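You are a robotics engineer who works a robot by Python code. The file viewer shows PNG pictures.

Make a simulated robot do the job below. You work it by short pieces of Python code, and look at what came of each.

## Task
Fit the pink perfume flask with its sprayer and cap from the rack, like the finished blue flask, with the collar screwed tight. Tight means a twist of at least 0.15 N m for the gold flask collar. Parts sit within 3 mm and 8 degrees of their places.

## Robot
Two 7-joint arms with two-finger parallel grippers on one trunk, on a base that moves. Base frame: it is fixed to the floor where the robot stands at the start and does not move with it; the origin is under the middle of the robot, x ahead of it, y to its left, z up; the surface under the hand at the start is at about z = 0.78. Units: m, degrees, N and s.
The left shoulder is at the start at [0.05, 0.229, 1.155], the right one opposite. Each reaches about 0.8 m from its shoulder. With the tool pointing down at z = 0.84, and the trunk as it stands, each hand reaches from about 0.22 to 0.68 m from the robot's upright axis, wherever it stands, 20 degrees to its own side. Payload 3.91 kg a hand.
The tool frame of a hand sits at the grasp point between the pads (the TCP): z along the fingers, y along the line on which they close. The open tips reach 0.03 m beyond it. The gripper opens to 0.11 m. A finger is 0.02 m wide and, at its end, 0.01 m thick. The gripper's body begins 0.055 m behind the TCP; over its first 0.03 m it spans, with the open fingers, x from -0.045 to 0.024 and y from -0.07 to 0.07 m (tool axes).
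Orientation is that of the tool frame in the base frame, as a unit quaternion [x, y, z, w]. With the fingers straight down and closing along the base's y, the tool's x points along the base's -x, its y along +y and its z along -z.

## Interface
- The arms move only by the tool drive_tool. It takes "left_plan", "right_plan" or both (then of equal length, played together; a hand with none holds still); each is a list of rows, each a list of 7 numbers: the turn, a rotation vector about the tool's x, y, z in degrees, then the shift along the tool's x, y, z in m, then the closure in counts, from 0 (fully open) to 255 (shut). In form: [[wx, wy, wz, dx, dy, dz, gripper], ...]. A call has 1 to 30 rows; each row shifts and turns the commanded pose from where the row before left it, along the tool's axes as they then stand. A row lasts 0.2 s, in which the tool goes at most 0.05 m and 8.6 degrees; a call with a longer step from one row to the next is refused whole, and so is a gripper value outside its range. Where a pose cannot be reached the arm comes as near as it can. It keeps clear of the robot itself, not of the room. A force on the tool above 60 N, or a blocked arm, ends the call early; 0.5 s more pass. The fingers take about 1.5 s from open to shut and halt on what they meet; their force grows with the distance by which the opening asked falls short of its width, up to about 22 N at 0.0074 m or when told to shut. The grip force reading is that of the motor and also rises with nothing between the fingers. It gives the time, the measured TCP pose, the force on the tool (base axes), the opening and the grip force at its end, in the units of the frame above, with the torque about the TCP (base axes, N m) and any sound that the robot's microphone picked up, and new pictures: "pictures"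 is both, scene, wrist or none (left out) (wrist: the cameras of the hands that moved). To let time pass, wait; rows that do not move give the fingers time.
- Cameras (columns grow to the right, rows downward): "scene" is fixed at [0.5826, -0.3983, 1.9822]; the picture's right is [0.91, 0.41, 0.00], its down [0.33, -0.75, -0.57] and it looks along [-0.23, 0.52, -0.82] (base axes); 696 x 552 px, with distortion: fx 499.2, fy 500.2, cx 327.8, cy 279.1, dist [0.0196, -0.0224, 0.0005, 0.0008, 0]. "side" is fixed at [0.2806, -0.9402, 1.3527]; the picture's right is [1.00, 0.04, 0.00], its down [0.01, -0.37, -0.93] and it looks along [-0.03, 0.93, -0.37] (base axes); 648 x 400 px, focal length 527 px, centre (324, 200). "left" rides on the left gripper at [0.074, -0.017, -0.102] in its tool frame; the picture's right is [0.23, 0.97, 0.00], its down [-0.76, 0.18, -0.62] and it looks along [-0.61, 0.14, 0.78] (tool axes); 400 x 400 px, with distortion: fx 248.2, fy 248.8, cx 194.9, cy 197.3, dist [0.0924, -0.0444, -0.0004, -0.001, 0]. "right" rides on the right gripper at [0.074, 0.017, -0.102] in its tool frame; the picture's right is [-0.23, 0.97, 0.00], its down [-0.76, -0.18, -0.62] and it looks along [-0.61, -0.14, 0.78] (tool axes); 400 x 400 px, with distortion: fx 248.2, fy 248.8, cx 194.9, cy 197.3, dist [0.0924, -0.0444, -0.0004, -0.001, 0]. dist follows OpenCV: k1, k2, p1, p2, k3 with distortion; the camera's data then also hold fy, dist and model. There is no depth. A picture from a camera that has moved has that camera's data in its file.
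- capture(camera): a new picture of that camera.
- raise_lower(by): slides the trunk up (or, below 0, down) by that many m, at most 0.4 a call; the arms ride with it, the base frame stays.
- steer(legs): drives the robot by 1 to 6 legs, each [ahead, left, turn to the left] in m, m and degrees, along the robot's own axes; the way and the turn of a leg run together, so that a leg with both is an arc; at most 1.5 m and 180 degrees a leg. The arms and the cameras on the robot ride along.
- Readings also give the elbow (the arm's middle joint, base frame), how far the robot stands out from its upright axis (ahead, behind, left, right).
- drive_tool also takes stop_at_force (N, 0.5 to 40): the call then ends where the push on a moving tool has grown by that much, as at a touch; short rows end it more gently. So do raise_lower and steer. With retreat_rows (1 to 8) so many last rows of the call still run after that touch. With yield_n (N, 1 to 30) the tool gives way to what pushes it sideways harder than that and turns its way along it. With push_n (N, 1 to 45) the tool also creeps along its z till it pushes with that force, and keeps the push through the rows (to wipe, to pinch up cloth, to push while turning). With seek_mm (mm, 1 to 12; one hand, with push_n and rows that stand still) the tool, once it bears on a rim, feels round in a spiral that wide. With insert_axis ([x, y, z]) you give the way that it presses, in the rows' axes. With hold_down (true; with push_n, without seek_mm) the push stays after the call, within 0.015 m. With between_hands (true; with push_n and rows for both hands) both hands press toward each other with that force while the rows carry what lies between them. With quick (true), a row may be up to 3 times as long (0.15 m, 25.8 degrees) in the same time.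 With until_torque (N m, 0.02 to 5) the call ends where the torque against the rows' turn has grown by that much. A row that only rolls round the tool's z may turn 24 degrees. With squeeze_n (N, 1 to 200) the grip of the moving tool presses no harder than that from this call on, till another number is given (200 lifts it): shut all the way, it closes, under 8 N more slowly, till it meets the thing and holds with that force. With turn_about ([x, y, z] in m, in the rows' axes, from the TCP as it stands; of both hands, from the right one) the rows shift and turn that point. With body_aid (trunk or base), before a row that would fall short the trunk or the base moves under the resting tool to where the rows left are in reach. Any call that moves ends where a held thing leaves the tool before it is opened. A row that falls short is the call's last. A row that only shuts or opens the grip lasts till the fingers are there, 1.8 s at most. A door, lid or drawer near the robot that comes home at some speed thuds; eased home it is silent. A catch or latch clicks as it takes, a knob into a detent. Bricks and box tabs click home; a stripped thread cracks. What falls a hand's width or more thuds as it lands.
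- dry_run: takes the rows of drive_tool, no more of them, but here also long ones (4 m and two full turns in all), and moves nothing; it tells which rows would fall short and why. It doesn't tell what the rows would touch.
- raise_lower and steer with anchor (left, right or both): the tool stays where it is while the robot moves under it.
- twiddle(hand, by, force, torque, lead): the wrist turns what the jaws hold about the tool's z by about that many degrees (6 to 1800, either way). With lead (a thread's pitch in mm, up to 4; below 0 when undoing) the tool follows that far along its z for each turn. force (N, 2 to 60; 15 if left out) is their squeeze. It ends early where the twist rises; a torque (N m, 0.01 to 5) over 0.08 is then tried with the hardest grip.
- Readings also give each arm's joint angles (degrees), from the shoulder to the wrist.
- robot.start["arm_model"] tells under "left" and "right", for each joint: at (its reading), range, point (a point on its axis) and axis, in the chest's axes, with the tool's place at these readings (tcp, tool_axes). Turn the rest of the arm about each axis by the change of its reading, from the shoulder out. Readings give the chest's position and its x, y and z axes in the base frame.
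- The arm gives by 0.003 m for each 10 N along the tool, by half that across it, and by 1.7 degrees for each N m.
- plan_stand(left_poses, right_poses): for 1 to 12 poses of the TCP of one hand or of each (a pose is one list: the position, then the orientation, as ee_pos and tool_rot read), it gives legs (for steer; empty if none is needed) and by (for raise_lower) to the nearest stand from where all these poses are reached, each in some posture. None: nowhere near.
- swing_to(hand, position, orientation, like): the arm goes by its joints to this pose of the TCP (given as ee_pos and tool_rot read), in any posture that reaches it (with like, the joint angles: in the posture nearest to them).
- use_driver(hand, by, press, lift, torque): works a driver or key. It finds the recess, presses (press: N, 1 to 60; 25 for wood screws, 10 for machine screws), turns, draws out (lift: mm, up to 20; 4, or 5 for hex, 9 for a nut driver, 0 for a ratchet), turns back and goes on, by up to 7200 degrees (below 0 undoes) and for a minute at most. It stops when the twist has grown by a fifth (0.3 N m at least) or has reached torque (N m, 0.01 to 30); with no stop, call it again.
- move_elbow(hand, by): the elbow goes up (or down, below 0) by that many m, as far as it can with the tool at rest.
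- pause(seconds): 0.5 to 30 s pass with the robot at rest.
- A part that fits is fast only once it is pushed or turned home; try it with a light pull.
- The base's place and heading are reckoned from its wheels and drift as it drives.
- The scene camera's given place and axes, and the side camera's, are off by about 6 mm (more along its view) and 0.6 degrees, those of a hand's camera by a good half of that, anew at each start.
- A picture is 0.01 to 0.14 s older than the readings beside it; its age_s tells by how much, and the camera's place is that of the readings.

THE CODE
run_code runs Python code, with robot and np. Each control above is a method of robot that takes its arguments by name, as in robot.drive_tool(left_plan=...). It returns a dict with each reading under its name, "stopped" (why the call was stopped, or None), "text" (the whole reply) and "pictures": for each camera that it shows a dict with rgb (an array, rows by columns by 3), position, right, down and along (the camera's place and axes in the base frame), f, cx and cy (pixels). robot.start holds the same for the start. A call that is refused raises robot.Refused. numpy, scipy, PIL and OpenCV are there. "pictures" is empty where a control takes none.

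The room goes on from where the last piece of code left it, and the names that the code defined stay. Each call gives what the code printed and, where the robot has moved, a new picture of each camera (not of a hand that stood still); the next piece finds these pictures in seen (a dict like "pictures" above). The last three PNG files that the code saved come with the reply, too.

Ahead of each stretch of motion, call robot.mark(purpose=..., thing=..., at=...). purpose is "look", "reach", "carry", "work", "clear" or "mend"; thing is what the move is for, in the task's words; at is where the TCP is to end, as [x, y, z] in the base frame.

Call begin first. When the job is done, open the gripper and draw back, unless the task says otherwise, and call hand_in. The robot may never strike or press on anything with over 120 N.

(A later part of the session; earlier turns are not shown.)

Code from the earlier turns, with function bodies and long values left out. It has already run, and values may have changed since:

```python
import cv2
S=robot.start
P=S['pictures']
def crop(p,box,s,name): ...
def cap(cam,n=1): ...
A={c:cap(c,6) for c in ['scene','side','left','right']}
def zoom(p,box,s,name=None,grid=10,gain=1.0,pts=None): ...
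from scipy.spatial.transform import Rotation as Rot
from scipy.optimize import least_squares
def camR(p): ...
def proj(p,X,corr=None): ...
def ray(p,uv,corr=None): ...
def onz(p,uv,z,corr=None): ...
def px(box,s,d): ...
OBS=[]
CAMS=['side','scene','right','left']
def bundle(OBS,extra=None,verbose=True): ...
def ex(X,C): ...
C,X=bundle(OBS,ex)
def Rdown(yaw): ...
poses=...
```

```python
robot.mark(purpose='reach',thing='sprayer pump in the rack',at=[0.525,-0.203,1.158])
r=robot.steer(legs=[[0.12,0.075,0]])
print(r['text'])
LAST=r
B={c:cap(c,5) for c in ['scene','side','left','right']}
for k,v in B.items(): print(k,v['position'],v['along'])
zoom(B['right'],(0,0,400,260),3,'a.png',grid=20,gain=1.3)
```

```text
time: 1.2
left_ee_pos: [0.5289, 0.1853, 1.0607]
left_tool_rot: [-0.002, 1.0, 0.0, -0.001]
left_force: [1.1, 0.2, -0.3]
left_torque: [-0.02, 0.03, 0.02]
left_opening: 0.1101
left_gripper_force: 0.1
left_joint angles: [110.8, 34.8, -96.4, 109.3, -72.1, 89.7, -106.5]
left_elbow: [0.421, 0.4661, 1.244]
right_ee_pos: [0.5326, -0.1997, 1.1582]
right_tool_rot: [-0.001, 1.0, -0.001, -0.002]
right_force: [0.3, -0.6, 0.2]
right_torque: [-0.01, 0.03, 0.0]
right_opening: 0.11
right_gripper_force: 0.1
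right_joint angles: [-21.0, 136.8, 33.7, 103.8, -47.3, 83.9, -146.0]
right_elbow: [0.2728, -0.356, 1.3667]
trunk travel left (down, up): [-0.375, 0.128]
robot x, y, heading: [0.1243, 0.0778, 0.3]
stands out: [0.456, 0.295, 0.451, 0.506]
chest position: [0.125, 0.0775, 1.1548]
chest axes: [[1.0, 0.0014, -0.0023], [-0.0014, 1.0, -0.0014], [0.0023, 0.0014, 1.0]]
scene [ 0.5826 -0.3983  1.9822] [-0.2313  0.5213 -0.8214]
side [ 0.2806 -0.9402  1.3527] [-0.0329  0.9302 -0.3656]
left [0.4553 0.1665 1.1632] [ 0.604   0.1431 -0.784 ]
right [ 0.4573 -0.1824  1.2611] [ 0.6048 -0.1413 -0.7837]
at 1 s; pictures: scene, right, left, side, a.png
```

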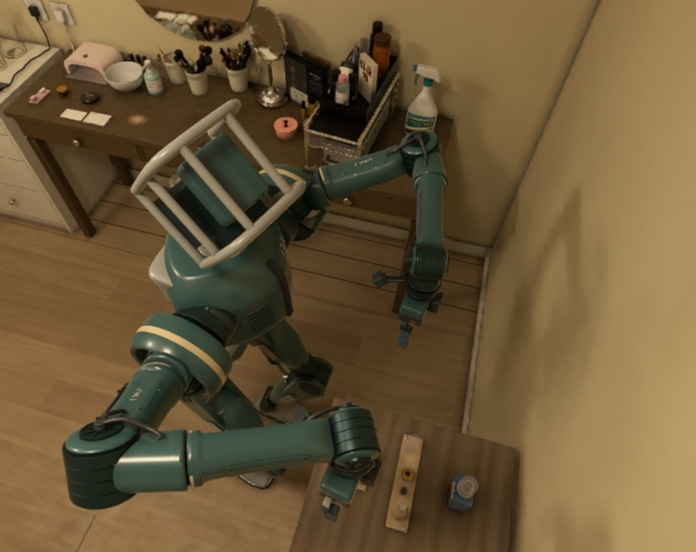

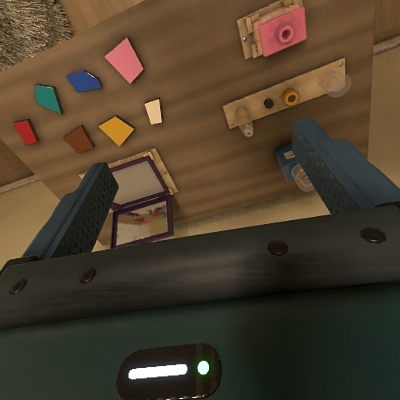

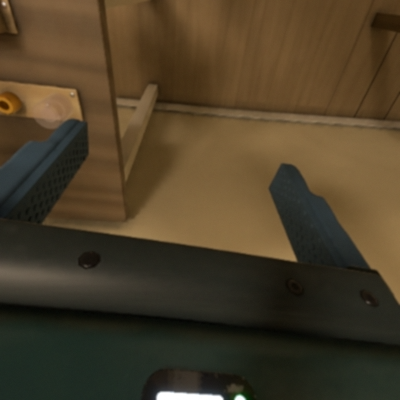

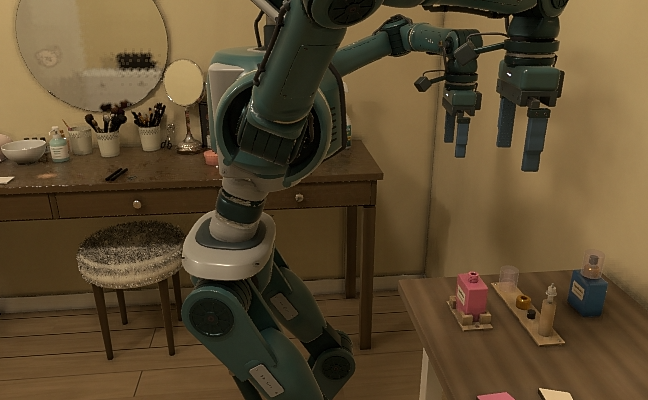

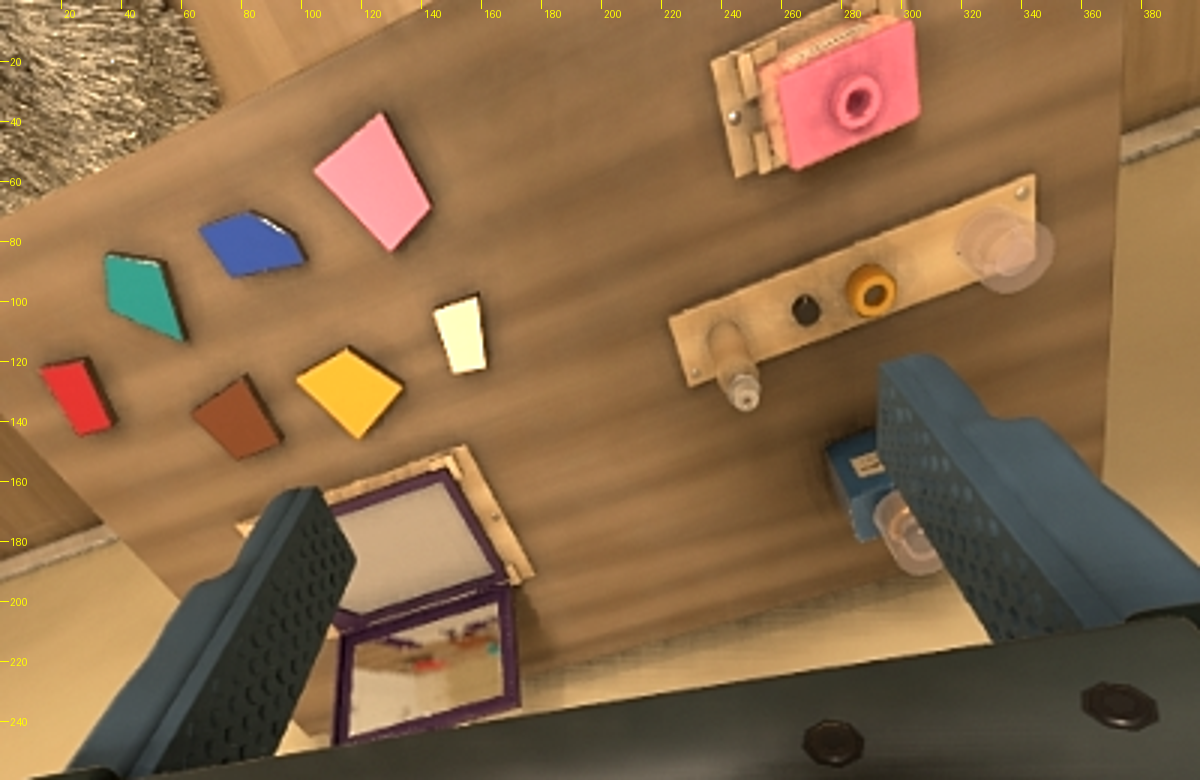

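```python
zoom(B['right'],(215,0,360,145),8,'a.png',grid=10,gain=1.2)
zoom(B['right'],(280,108,340,168),12,'b.png',grid=10,gain=1.6)
zoom(B['right'],(75,150,135,210),12,'c.png',grid=10,gain=1.6)
def pose(r,h='right'): return np.array(r[h+'_ee_pos'],float),Rot.from_quat(r[h+'_tool_rot'])
rr=robot.capture(camera='right'); print(rr.keys()); print(rr['text'])
p,R=pose(LAST)
tips=np.array([[x,y,0.03] for y in(0.055,-0.055) for x in(0.01,-0.01)])
print(proj(B['right'],p+R.apply(tips)))
print(R.inv().apply(B['right']['position']-p), R.inv().as_matrix()@camR(B['right']))
```

```text
dict_keys(['stopped', 'text', 'taken', 'pictures'])
taken
[[288.99910017 124.91736905]
 [288.65559188 156.56048517]
 [103.93713354 164.73815997]
 [117.85121628 190.28630355]]
[ 0.07567652  0.01724544 -0.10263259] [[-0.22764031 -0.76088758 -0.60764298]
 [ 0.97374433 -0.17875315 -0.14095845]
 [-0.00136456 -0.62377673  0.78160139]]
at 1 s; pictures: a.png, b.png, c.png
```

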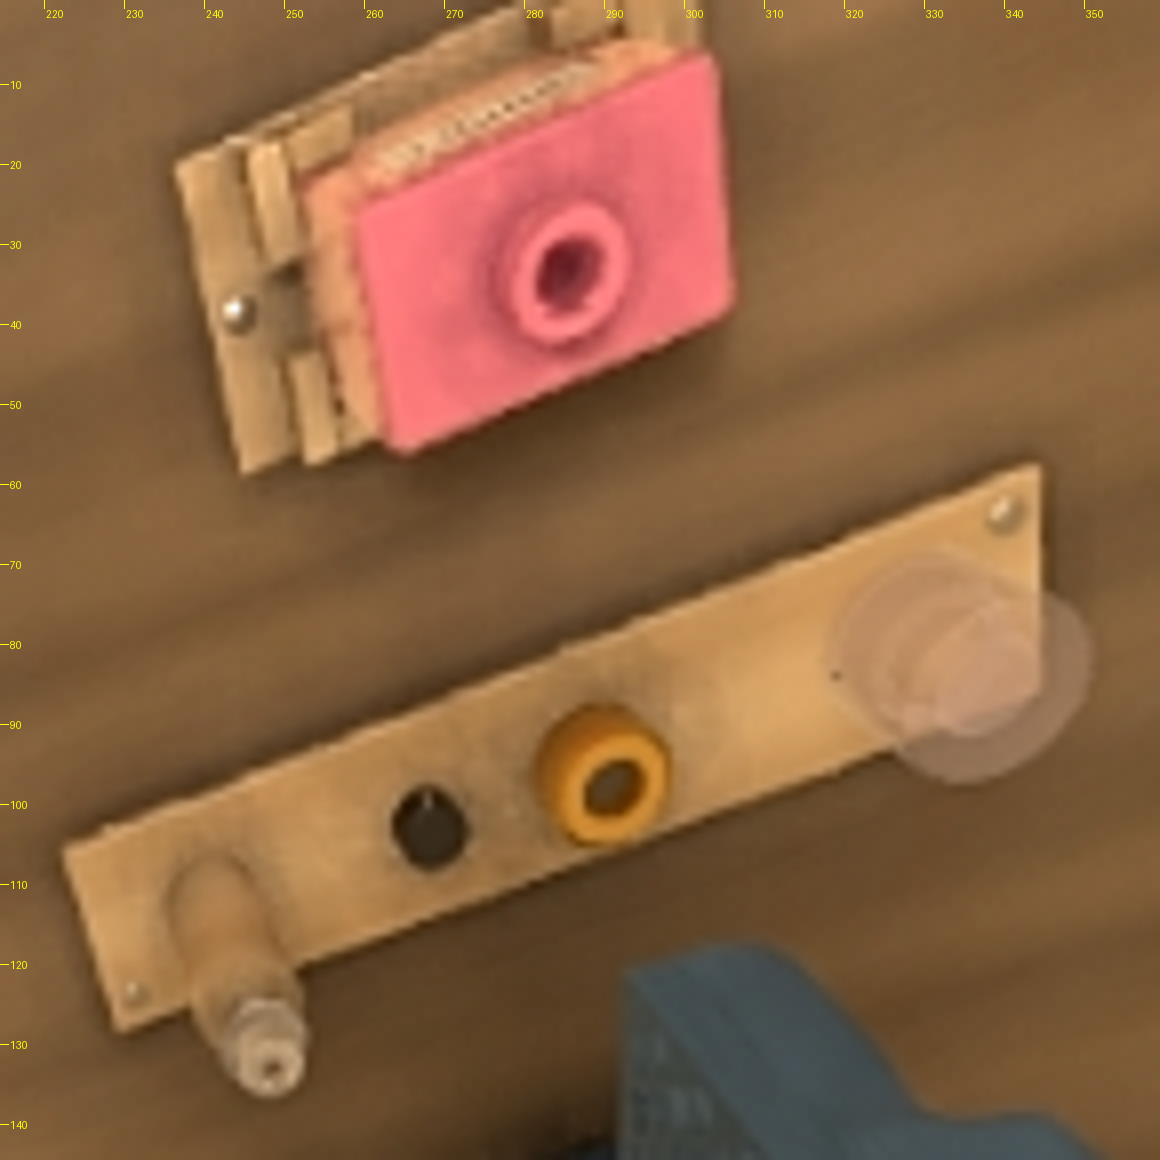

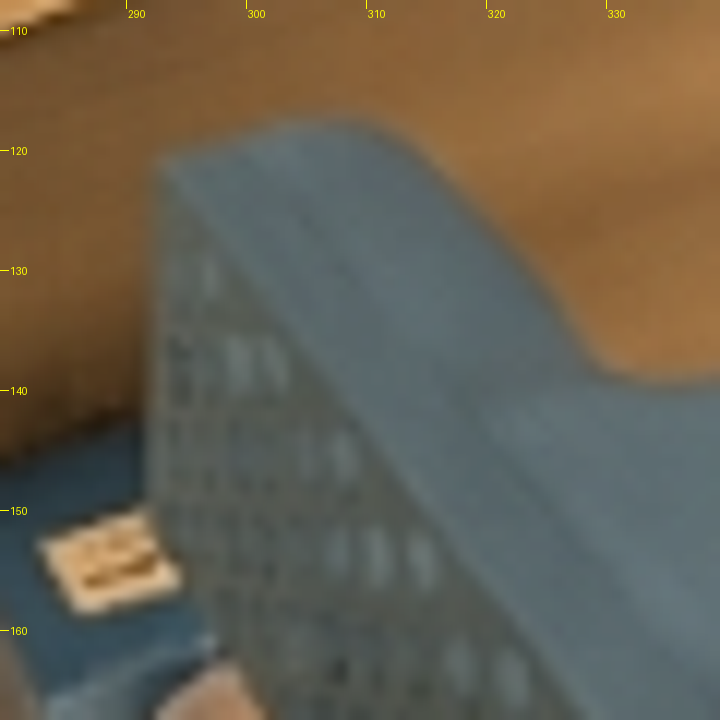

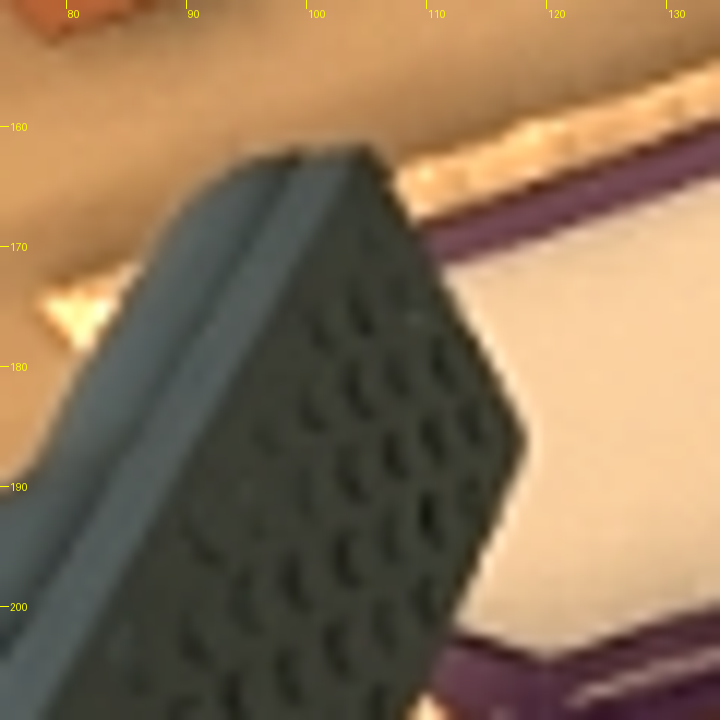

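```python
p0,R0=pose(S)
TC_p=R0.inv().apply(P['right']['position']-p0); TC_R=R0.inv().as_matrix()@camR(P['right'])
print(TC_p,TC_R.round(4))
def tcp_from(pic):
    Rm=camR(pic)@TC_R.T; return np.array(pic['position'])-Rm@TC_p, Rot.from_matrix(Rm)
TOOLCAM=dict(P['right']); TOOLCAM.update(position=TC_p,right=TC_R[:,0],down=TC_R[:,1],along=TC_R[:,2])
print(tcp_from(B['right'])[0],tcp_from(B['right'])[1].as_quat())
print(proj(TOOLCAM,tips))
OBS.append(('right',B['right'],px((215,0),8,dict(neck=(569,270),pmm=(352,212),pmp=(715,50),ppp=(737,312),ppm=(395,460),rmp=(1041,462),rpp=(1040,690),rmm=(62,850),rpm=(117,1033),s1=(1004,513),s2=(135,994),collar=(613,787),button=(431,836),cap=(988,686),fmm=(174,167),fpm=(244,476),fs=(237,315))),0.4))
NPRE=4
TIPOBS=[(0.110,np.array([[292.6,120.8],[291.5,152.5],[105.3,161.3],[118.6,186.2]]))]
KNOWN=[]  # (cam,pic,X,uv,sig)
def bundle(OBS,extra=None,verbose=True,init={}):
    names=sorted({k for o in OBS for k in o[2]})
    names=[n for n in names if sum(n in o[2] for o in OBS)>=2]
    X0=[]
    for n in names:
        M=np.zeros((3,3));b=np.zeros(3)
        for cn,p,d,s in OBS:
            if n in d:
                c,D=ray(p,[d[n]]);D=D[0];Q=np.eye(3)-np.outer(D,D);M+=Q;b+=Q@c
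        X0.append(np.linalg.solve(M,b))
    N=31
    def unpack(x):
        C={c:x[6*i:6*i+6] for i,c in enumerate(CAMS)}; C['odo']=x[24:27]; C['fing']=x[27:31]
        return C,{n:x[N+3*i:N+3+3*i] for i,n in enumerate(names)}
    def res(x):
        C,X=unpack(x); r=[]
        Ro=Rot.from_euler('z',C['odo'][2]); c0=np.array([0.12,0.075,0])
        for i,(cn,p,d,s) in enumerate(OBS):
            ks=[k for k in d if k in X]; Y=np.array([X[k] for k in ks])
            if i<NPRE or cn in('side','scene'): Y=Ro.apply(Y-c0)+c0+[C['odo'][0],C['odo'][1],0]
            r.append(((proj(p,Y,C[cn])-np.array([d[k] for k in ks]))/s).ravel())
        for cn,p,Y,uv,s in KNOWN:
            Y=np.atleast_2d(Y)
            if cn in('side','scene'): Y=Ro.apply(Y-c0)+c0+[C['odo'][0],C['odo'][1],0]
            r.append(((proj(p,Y,C[cn])-uv)/s).ravel())
        f=C['fing']
        for op,uv in TIPOBS:
            T=np.array([[xx*(0.01+f[0])+f[3],yy*(op/2+f[1]),0.03+f[2]] for yy in(1,-1) for xx in(1,-1)])
            e=(proj(TOOLCAM,T,C['right'])-uv)/0.5; r.append(e[np.isfinite(e)])
        r.append(f/np.array([.001,.0007,.001,.0002]))
        r.append(C['odo']/np.array([.004,.004,.005]))
        for c in CAMS:
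            g=1 if c in('side','scene') else 0.55
            r.append(C[c]/(g*np.array([.004,.004,.007,.007,.007,.007])))
        if extra: r.append(np.array(extra(X,C)))
        return np.concatenate(r)
    sol=least_squares(res,np.r_[np.zeros(N),np.ravel(X0)],loss='soft_l1',x_scale=0.001)
    C,X=unpack(sol.x)
    cov=np.linalg.inv(sol.jac.T@sol.jac); sd=np.sqrt(np.diag(cov))
    if verbose:
        for i,n in enumerate(names): print(n,X[n].round(4),(sd[N+3*i:N+3+3*i]*1000).round(1))
        for c in CAMS: print(c,(C[c][:3]*1000).round(1),np.degrees(C[c][3:]).round(2))
        print('odo',C['odo'].round(4),'fing',C['fing'].round(4))
        for i,(cn,p,d,s) in enumerate(OBS):
            ks=[k for k in d if k in X]
            e=np.array([pj(cn,p,X[k],C,pre=i<NPRE)[0]-d[k] for k in ks])
            print(cn,'rms',np.sqrt((e**2).mean()).round(2),{k:tuple(v.round(1).tolist()) for k,v in zip(ks,e) if np.abs(v).max()>0.6})
    return C,X
def pj(cn,p,Y,C_=None,pre=False):
    C_=C_ or C; Y=np.atleast_2d(Y)
    if pre or cn in('side','scene'):
        c0=np.array([0.12,0.075,0]); Y=Rot.from_euler('z',C_['odo'][2]).apply(Y-c0)+c0+[C_['odo'][0],C_['odo'][1],0]
    return proj(p,Y,C_[cn])
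C,X=bundle(OBS,ex)
```

```text
[ 0.0739  0.0174 -0.1027] [[-2.280e-01 -7.611e-01 -6.072e-01]
 [ 9.737e-01 -1.785e-01 -1.419e-01]
 [-4.000e-04 -6.236e-01  7.818e-01]]
[ 0.53087899 -0.19973878  1.15815944] [-1.19042604e-03  9.99997584e-01 -5.56041399e-04 -1.76214142e-03]
[[289.01459064 121.90255261]
 [288.67055313 154.0501824 ]
 [102.67719947 162.30284166]
 [116.79489197 188.20565714]]
button [ 0.6344 -0.0914  0.8028] [2.1 1.6 4.4]
cap [0.6194 0.0094 0.8323] [2.  2.  4.2]
collar [ 0.631  -0.0544  0.8082] [2.1 1.6 4.3]
fmm [ 0.5031 -0.132   0.7879] [1.5 1.2 4.3]
fmp [ 0.4894 -0.039   0.7879] [1.6 1.7 4.3]
fpm [ 0.5574 -0.1238  0.788 ] [1.7 1.3 4.3]
fs [ 0.5288 -0.1228  0.7885] [1.6 1.3 4.4]
neck [ 0.5229 -0.0818  0.8737] [1.4 1.3 3.6]
pmm [ 0.5094 -0.1119  0.8583] [1.4 1.1 3.7]
pmp [ 0.5018 -0.0559  0.8583] [1.4 1.4 3.7]
ppm [ 0.5462 -0.1063  0.8582] [1.5 1.2 3.7]
ppp [ 0.5381 -0.0503  0.8582] [1.5 1.5 3.8]
rmm [ 0.6231 -0.1722  0.7879] [2.  1.3 4.3]
rmp [0.5938 0.0338 0.7879] [1.9 2.2 4.3]
rpm [ 0.6698 -0.1651  0.788 ] [2.3 1.4 4.3]
rpp [0.64   0.0402 0.7879] [2.2 2.3 4.4]
s1 [0.6014 0.027  0.7899] [2.  2.2 4.5]
s2 [ 0.6604 -0.1601  0.7893] [2.2 1.4 4.4]
stem [ 0.6416 -0.1403  0.8898] [2.1 1.4 3.6]
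side [1.  1.5 4.8] [-0.02 -0.04  0.07]
scene [0.8 0.9 8.6] [ 0.26  0.01 -0.48]
right [-0.9  0.8 -0.6] [-0.1  -0.19 -0.16]
left [2.8 0.  1.9] [0.   0.08 0.13]
odo [-0.0013 -0.0008  0.0003] fing [-0.0003  0.0003 -0.0002  0.    ]
side rms 0.28 {'ppm': (0.7, -0.1), 'fmm': (0.8, 0.0)}
scene rms 0.25 {'s1': (0.3, -0.6)}
right rms 0.28 {'cap': (0.1, 0.8)}
left rms 0.27 {'rmp': (0.1, 0.7)}
right rms 0.13 {}
at 1 s; pictures: none, as the robot has not moved
```

```python
from scipy.interpolate import CubicSpline, PchipInterpolator
from scipy.spatial.transform import Slerp
def cnt(op): return float(np.clip(255*(1-op/0.11),0,255))
def now():
    q=robot.capture(camera='right')['pictures']['right']; return tcp_from(q)
def to_rows(p,R,poses,grips):
    rows=[]
    for (q,Q),g in zip(poses,grips):
        w=(R.inv()*Q).as_rotvec(degrees=True); d=R.inv().apply(q-p)
        rows.append([*map(float,w),*map(float,d),float(g)]); p,R=q,Q
    return rows
def path(p,R,wps,Rt,g0,g1=None,step=0.035,n=None,rot_span=(0,1),g_span=(0,0.7),rstep=7.5,yaw_path=None):
    """smooth path through waypoints, eased at both ends"""
    W=np.vstack([p]+list(wps)); L=np.r_[0,np.cumsum(np.maximum(np.linalg.norm(np.diff(W,axis=0),axis=1),1e-6))]
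    f=PchipInterpolator(L/L[-1],W,axis=0)
    rv=(Rt*R.inv()).as_rotvec()
    if yaw_path is not None: # force the way round
        Rz=Rot.from_euler('z',yaw_path,degrees=True); rest=(Rt*(Rz*R).inv()).as_rotvec()
    g1=g0 if g1 is None else g1
    N=n or 2
    while True:
        t=np.arange(1,N+1)/N; s=0.5*t+0.5*(3*t**2-2*t**3)
        a=np.clip((s-rot_span[0])/(rot_span[1]-rot_span[0]),0,1)
        if yaw_path is None: Qs=[Rot.from_rotvec(rv*k)*R for k in a]
        else: Qs=[Rot.from_rotvec(rest*k)*Rot.from_euler('z',yaw_path*k,degrees=True)*R for k in a]
        G=g0+(g1-g0)*np.clip((t-g_span[0])/(g_span[1]-g_span[0]),0,1)
        rows=to_rows(p,R,list(zip(f(s),Qs)),G); M=np.array(rows)
        if (np.linalg.norm(M[:,3:6],axis=1).max()<=step and np.linalg.norm(M[:,:3],axis=1).max()<=rstep) or N>=60: return rows
        N+=1
def show(r):
    p,R=pose(r); z=R.apply([0,0,1]); x=R.apply([-1,0,0])
    print('t',r['time'],'stop',r['stopped'],'pos',p.round(4),'yaw %.1f tilt(%.2f,%.2f)'%(np.degrees(np.arctan2(x[1],x[0])),np.degrees(z[0]),np.degrees(z[1])),'F',r['right_force'],'T',r['right_torque'],'open',r['right_opening'],'gf',r['right_gripper_force'])
    print('  joints',r['right_joint angles'],'chest',r['chest position'])
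    std=('time','left_','right_','trunk','robot x','stands','chest')
    for l in r['text'].split('\n'):
        if not l.startswith(std): print('  >',l)
def drive(rows,**k):
    global LAST
    LAST=robot.drive_tool(right_plan=rows,**k); show(LAST); return LAST
p,R=now()
tgt=np.array([0.6416,-0.1403,0.945])
rows=path(p,R,[[0.615,-0.155,1.02],tgt],Rdown(0),0,cnt(0.036),step=0.04)
print(len(rows)); print(robot.dry_run(right_plan=rows)['text'])
robot.mark(purpose='reach',thing='sprayer pump in the rack',at=[0.6416,-0.1403,0.903])
r=drive(rows)
D={c:cap(c,5) for c in ['side','right']}
print(tcp_from(D['right'])[0])
zoom(D['right'],(100,0,400,240),4,'a.png',grid=20,gain=1.3)
zoom(D['side'],(500,220,600,350),8,'b.png',grid=10,gain=1.4)
```

```text
8
every row is in reach
t 3.2 stop None pos [ 0.6394 -0.1415  0.9431] yaw -0.1 tilt(0.11,0.23) F [-0.4, -0.2, -0.3] T [0.02, 0.02, 0.0] open 0.0361 gf 0.0
  joints [-64.9, 147.0, 47.0, 88.1, -65.7, 63.9, -138.5] chest [0.125, 0.0761, 1.1551]
  > right joints allow a turn about the tool's z of: [310.0, -30.0]
[ 0.63996422 -0.14059918  0.94241823]
at 3 s; pictures: scene, right, side, a.png, b.png
```

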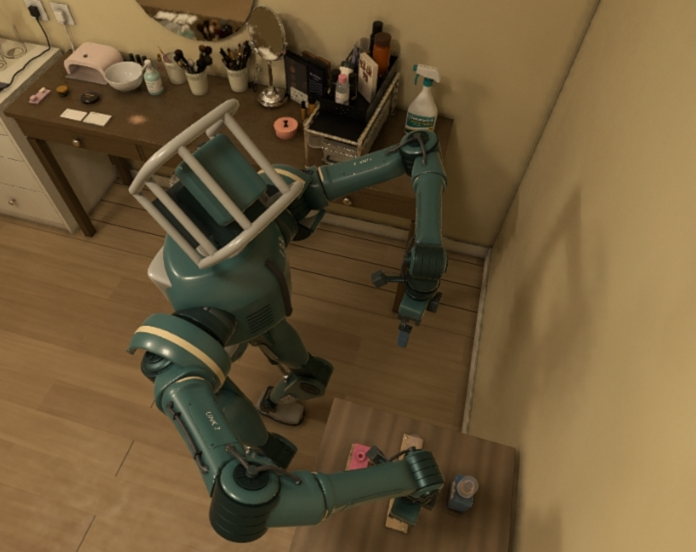

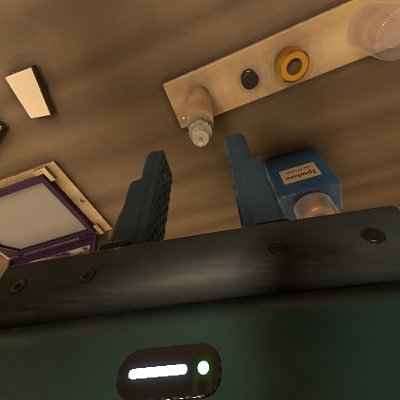

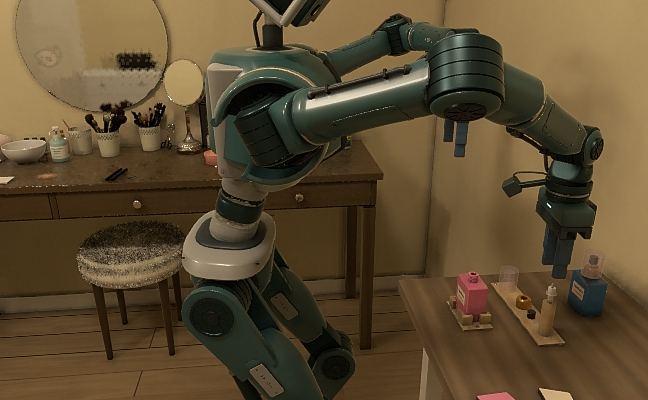

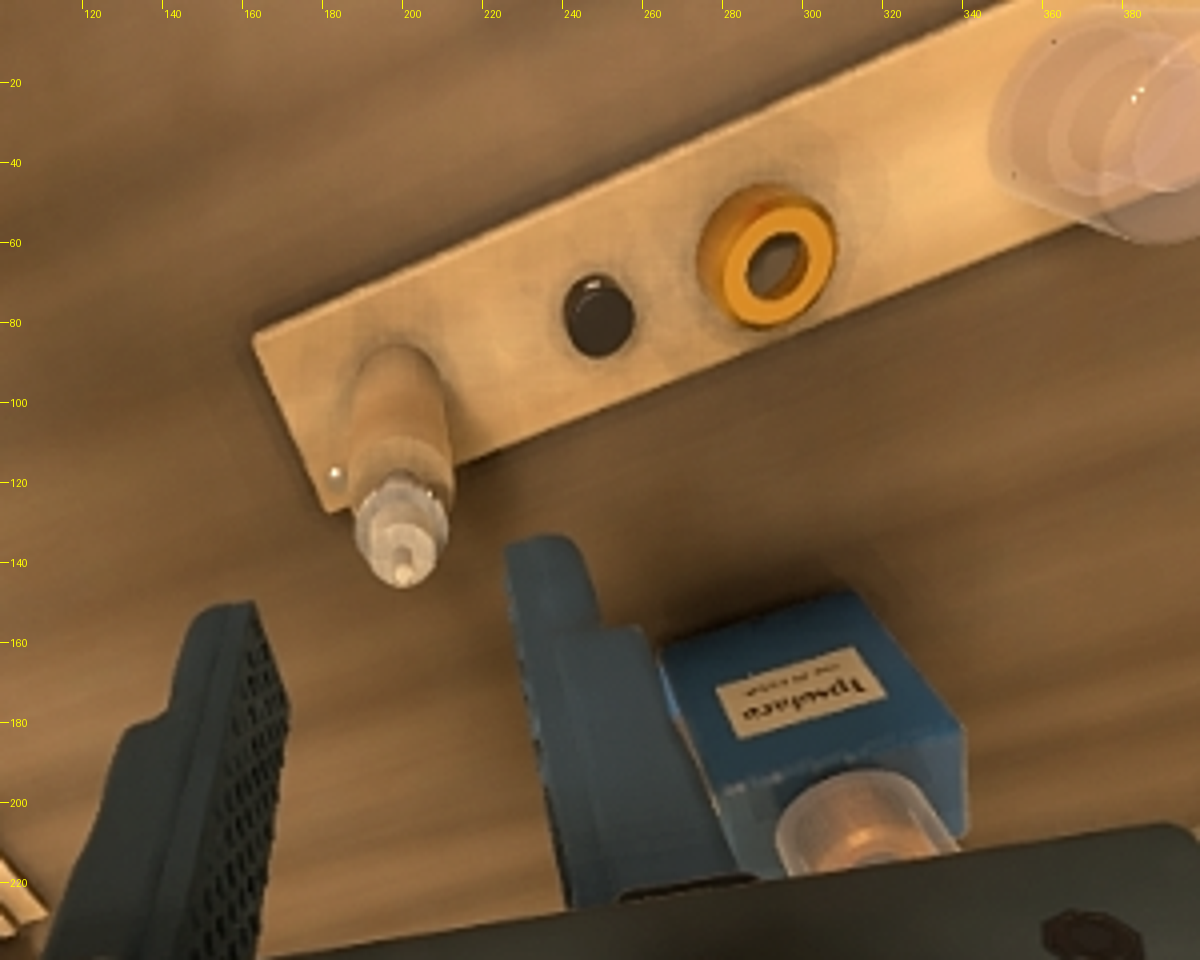

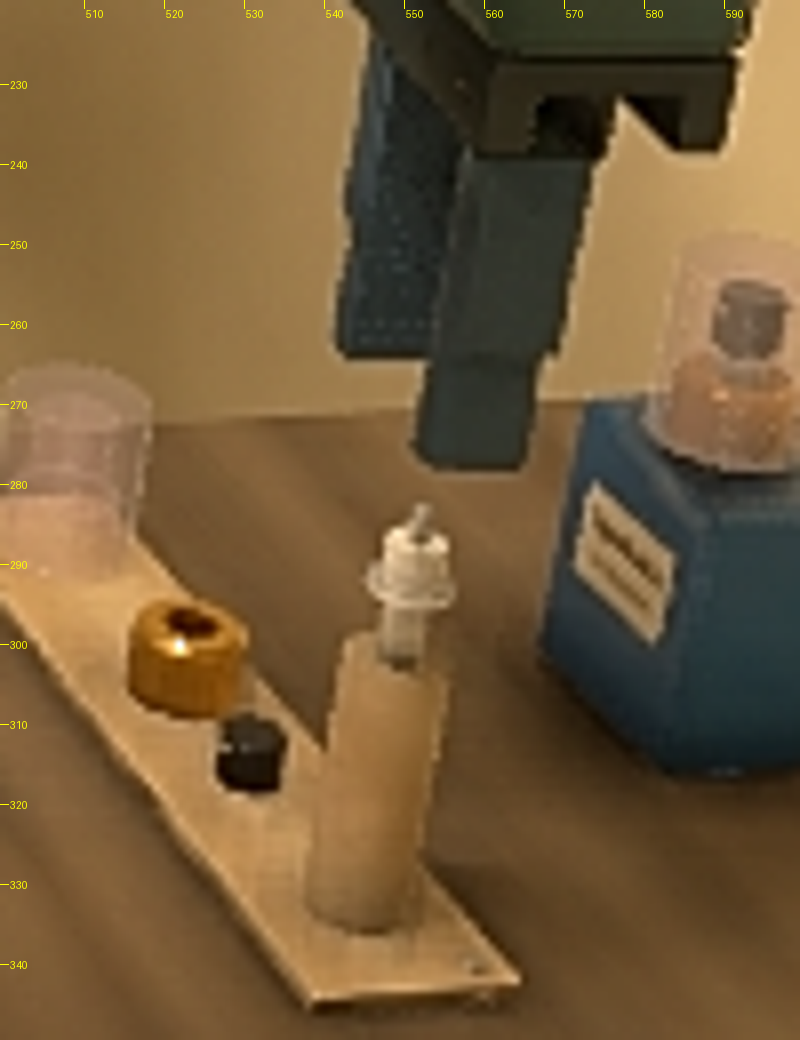

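```python
zoom(D['right'],(150,70,250,190),10,'a.png',grid=10,gain=1.4)
zoom(D['right'],(230,35,320,100),12,'b.png',grid=10,gain=1.3)
zoom(D['side'],(532,255,576,310),20,'c.png',grid=5,gain=1.5)
```

```text
at 3 s; pictures: a.png, b.png, c.png
```

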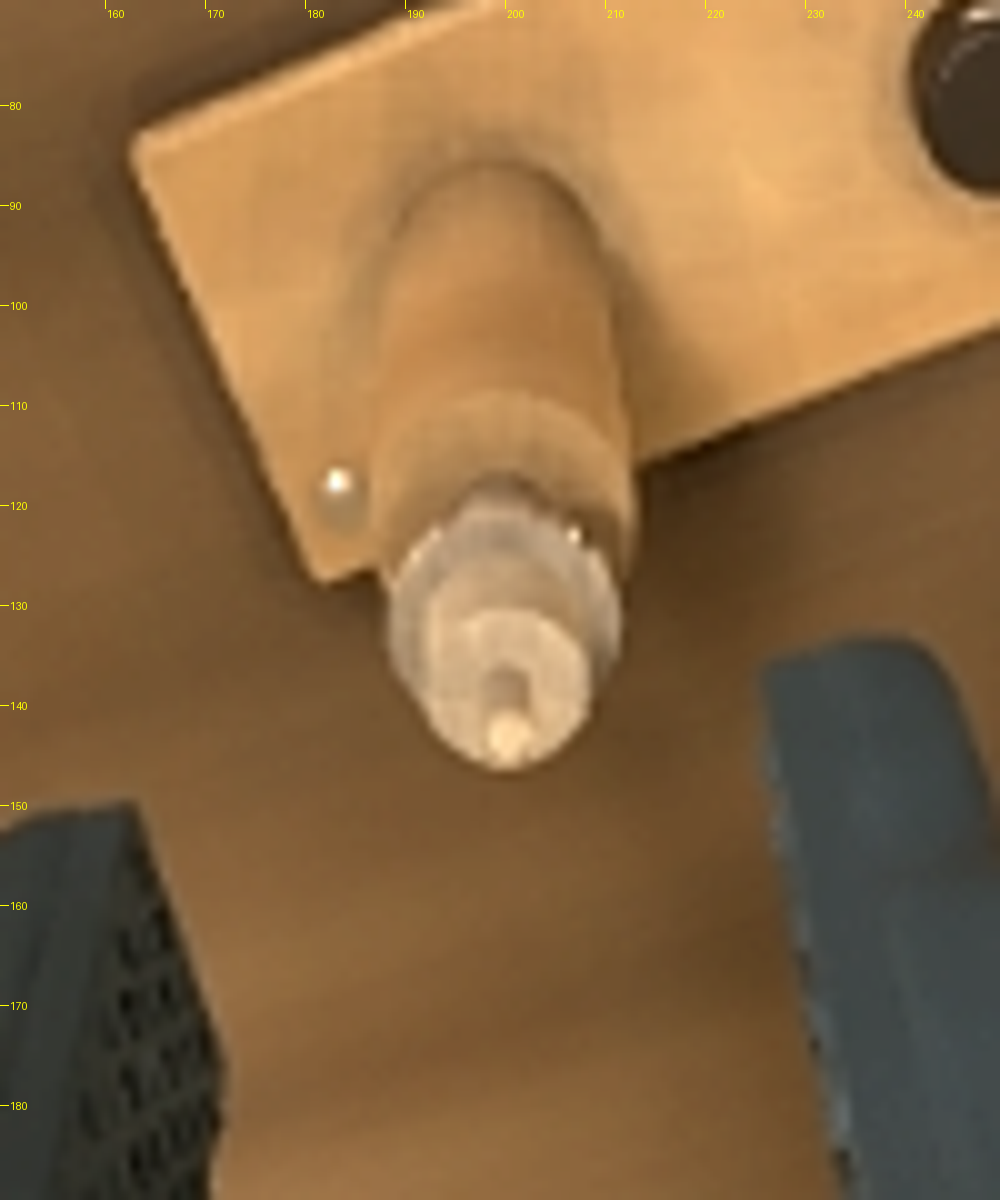

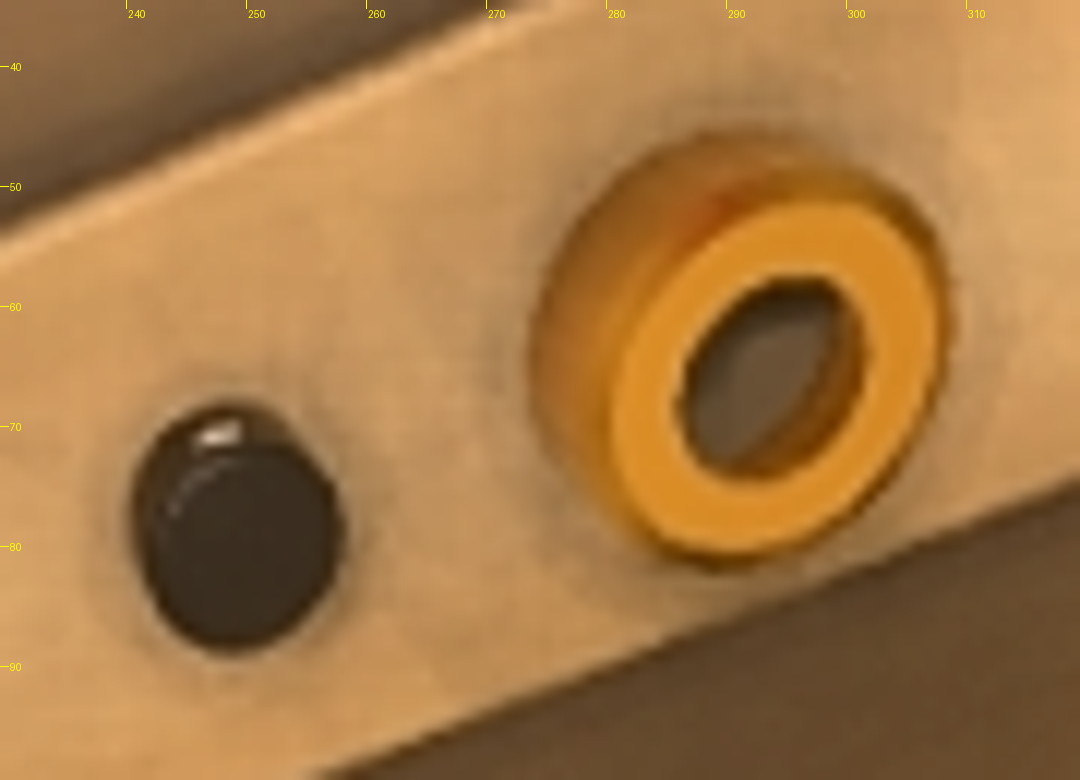

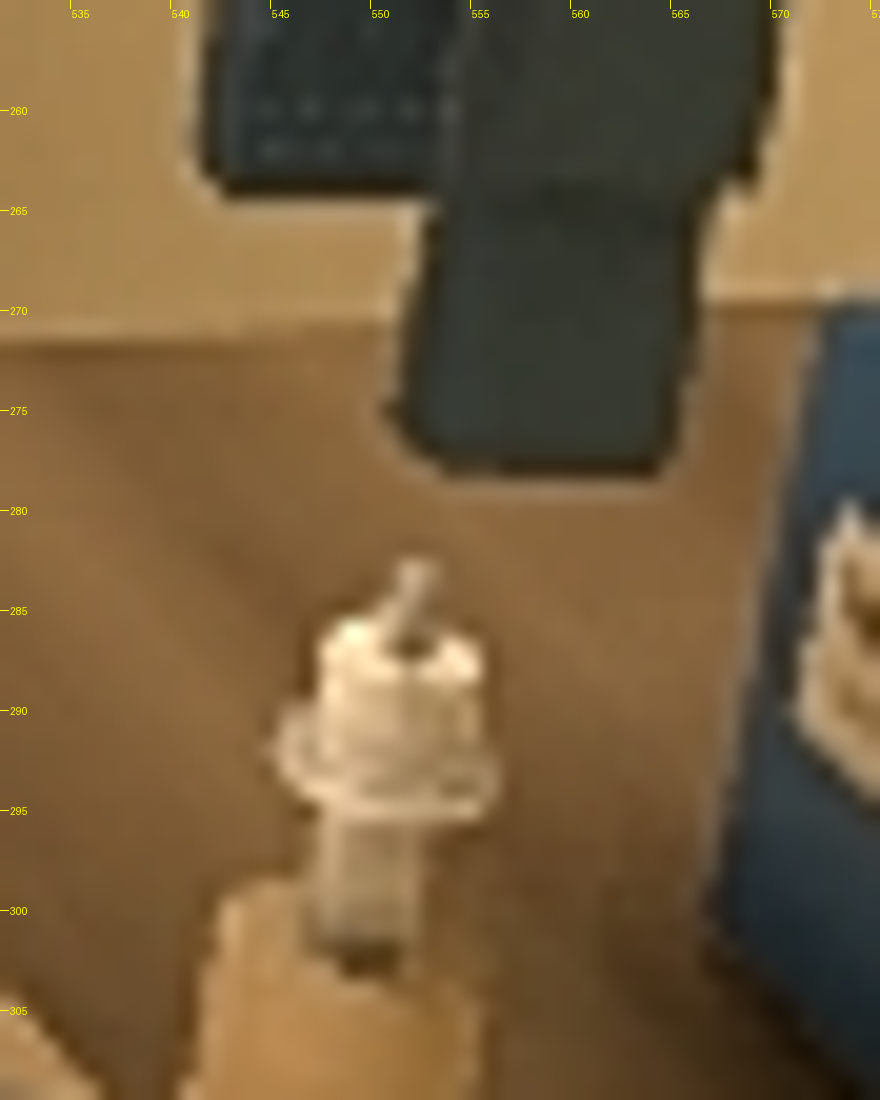

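```python
d=px((150,70),10,dict(rmm=(130,150),rpm=(320,587),s2=(340,490),stem=(508,737),body=(507,688)))
d.update(px((230,35),12,dict(collar=(774,378),button=(243,556))))
OBS.append(('right',D['right'],d,0.4))
OBS.append(('side',D['side'],px((532,255),20,dict(body=(402,655))),0.4))
t=px((150,70),10,dict(a=(758,660),c=(135,802),d=(226,1080)))
TIPOBS.append((0.0361,np.array([t['a'],(np.nan,np.nan),t['c'],t['d']])))
pD,RD=tcp_from(D['right'])
t=px((532,255),20,dict(a=(200,198),b=(388,425),c=(552,478)))
KNOWN.append(('side',D['side'],pD+RD.apply([[0.01,0.018,0.03],[0.01,-0.018,0.03],[0,-0.026,0.03]]),np.array([t['a'],t['b'],t['c']]),0.5))
C,X=bundle(OBS,ex)
print(pj('side',D['side'],KNOWN[0][2])-KNOWN[0][3])
def circ(c,r,n=36,R=None):
    a=np.linspace(0,2*np.pi,n,endpoint=False); q=np.c_[r*np.cos(a),r*np.sin(a),0*a]
    return np.array(c)+(q if R is None else R.apply(q))
def rings(c,L,n=24): return np.vstack([circ(np.array(c)+[0,0,dz],r,n) for r,dz in L])
pump=[(0.00175,0),(0.006,-0.008),(0.00875,-0.018),(0.00875,-0.0195),(0.004,-0.036),(0.0105,-0.036)]
M=rings(X['stem'],pump)
zoom(D['right'],(175,80,230,155),14,'a.png',grid=10,gain=1.4,pts=pj('right',D['right'],M))
zoom(D['side'],(532,275,566,310),24,'c.png',grid=5,gain=1.5,pts=pj('side',D['side'],M))
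```

```text
body [ 0.644  -0.1391  0.8788] [0.6 0.3 1. ]
button [ 0.6371 -0.0902  0.7997] [0.7 0.5 1.5]
cap [0.6214 0.0114 0.8293] [1.  1.  1.6]
collar [ 0.6332 -0.0532  0.8049] [0.7 0.6 1.4]
fmm [ 0.5038 -0.1312  0.7844] [0.7 0.7 1.4]
fmp [ 0.4902 -0.0373  0.7844] [0.9 1.  1.4]
fpm [ 0.5587 -0.123   0.7845] [0.8 0.8 1.4]
fs [ 0.5299 -0.122   0.7851] [0.8 0.8 1.7]
neck [ 0.5237 -0.0806  0.8709] [0.7 0.7 1.2]
pmm [ 0.5101 -0.111   0.8554] [0.7 0.7 1.2]
pmp [ 0.5025 -0.0544  0.8553] [0.7 0.8 1.1]
ppm [ 0.5473 -0.1053  0.8553] [0.7 0.7 1.2]
ppp [ 0.5391 -0.0488  0.8553] [0.7 0.8 1.2]
rmm [ 0.6252 -0.1716  0.7846] [0.6 0.5 1.2]
rmp [0.5956 0.036  0.7847] [0.8 0.9 1.2]
rpm [ 0.672  -0.1649  0.7848] [0.7 0.5 1.2]
rpp [0.6422 0.0425 0.7846] [1.  1.  1.3]
s1 [0.6033 0.0292 0.7864] [0.9 1.1 1.8]
s2 [ 0.662  -0.1599  0.7863] [0.7 0.5 1.3]
stem [ 0.6437 -0.1392  0.8869] [0.7 0.3 1.1]
side [-0.1  2.1  1.4] [-0.07  0.05 -0.01]
scene [ 1.  -0.3  2.3] [ 0.31  0.1  -0.53]
right [-1.   0.2 -1.8] [-0.27 -0.18 -0.08]
left [5.9 0.6 2.7] [-0.07  0.1   0.13]
odo [-0.     -0.0004  0.0011] fing [-0.0001  0.0008  0.0001  0.    ]
side rms 0.29 {'ppm': (0.7, -0.1), 'fmm': (0.8, 0.0)}
scene rms 0.24 {'s1': (0.4, -0.6)}
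right rms 0.28 {'cap': (0.0, 0.7)}
left rms 0.28 {'rmp': (0.0, 0.7)}
right rms 0.17 {}
right rms 0.14 {}
side rms 0.04 {}
[[ 1.41465383  0.78861475]
 [-0.34019547 -0.131103  ]
 [-0.60976613 -0.25794603]]
at 3 s; pictures: a.png, c.png
```

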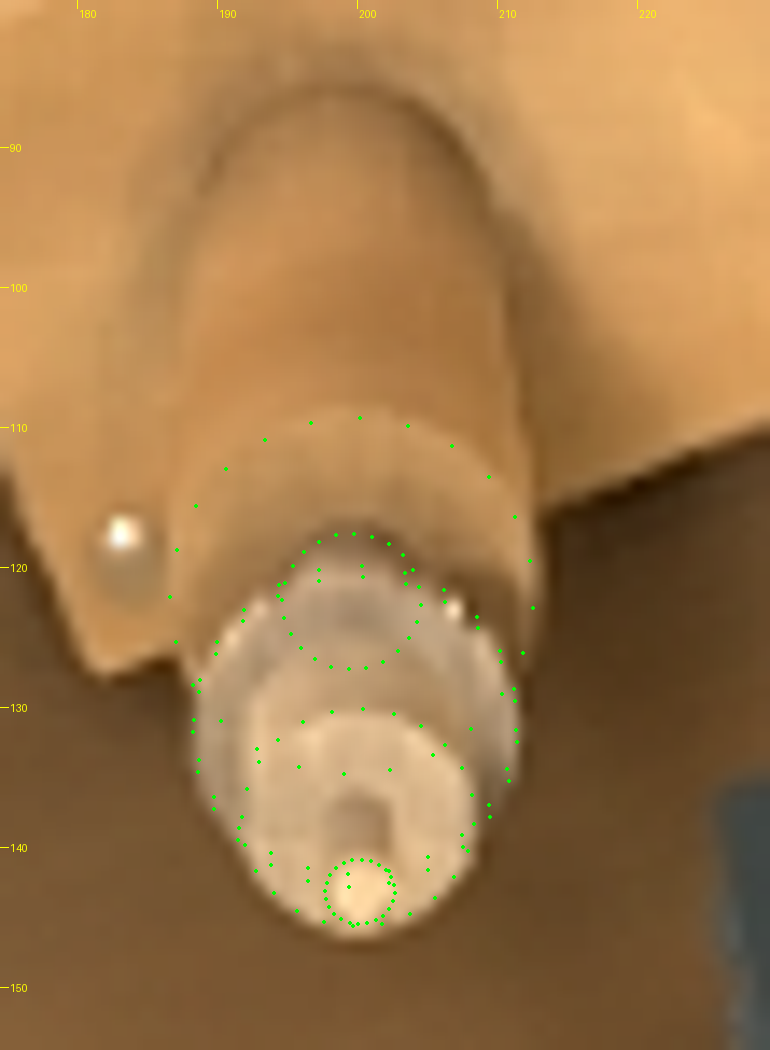

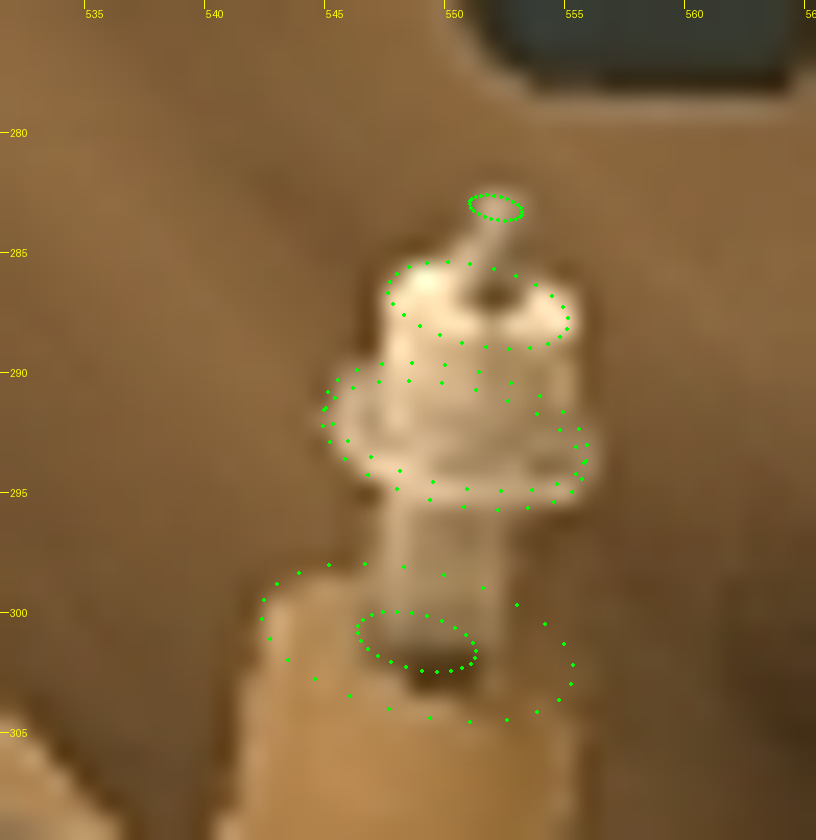

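```python
p,R=now()
tgt=np.array([0.6438,-0.1392,0.9008])
rows=path(p,R,[[0.6435,-0.1393,0.922],tgt],Rdown(0),cnt(0.036),cnt(0.024),step=0.013)
print(len(rows)); print(robot.dry_run(right_plan=rows)['text'])
robot.mark(purpose='reach',thing='sprayer pump in the rack',at=tgt.tolist())
r=drive(rows)
E={c:cap(c,3) for c in ['side','right']}
pE,RE=tcp_from(E['right']); print(pE,(RE*Rdown(0).inv()).as_rotvec(degrees=True))
M=rings(X['stem'],pump)
zoom(E['right'],(155,115,255,205),10,'a.png',grid=10,gain=1.6,pts=pj('right',E['right'],M))
zoom(E['side'],(527,265,576,315),20,'c.png',grid=5,gain=1.5,pts=pj('side',E['side'],M))
```

```text
4
right hand would fall short: row 2, 3, 4 (row 2: joint 1, 2 at its end (1 is at the shoulder); short by 0.012 m and 0.0 degrees; another posture of the arm reaches the last pose; with body_aid the robot looks for a place from which the rows are in reach)
t 3.7 stop None pos [ 0.6409 -0.14    0.9366] yaw -0.1 tilt(0.11,0.23) F [-0.8, -0.6, 1.2] T [0.01, -0.01, 0.01] open 0.027 gf 0.1
  joints [-66.7, 146.7, 48.2, 87.7, -67.2, 64.0, -138.0] chest [0.1238, 0.076, 1.1567]
  > right hand out of reach, approached as far as the arm can: row 2 (row 2: joint 1, 2 at its end (1 is at the shoulder); short by 0.012 m and 0.0 degrees)
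  > right joints allow a turn about the tool's z of: [310.0, -30.0]
[ 0.64120695 -0.13983522  0.935988  ] [ 0.11629001 -0.09519141  0.12110689]
at 4 s; pictures: scene, right, side, a.png, c.png
```

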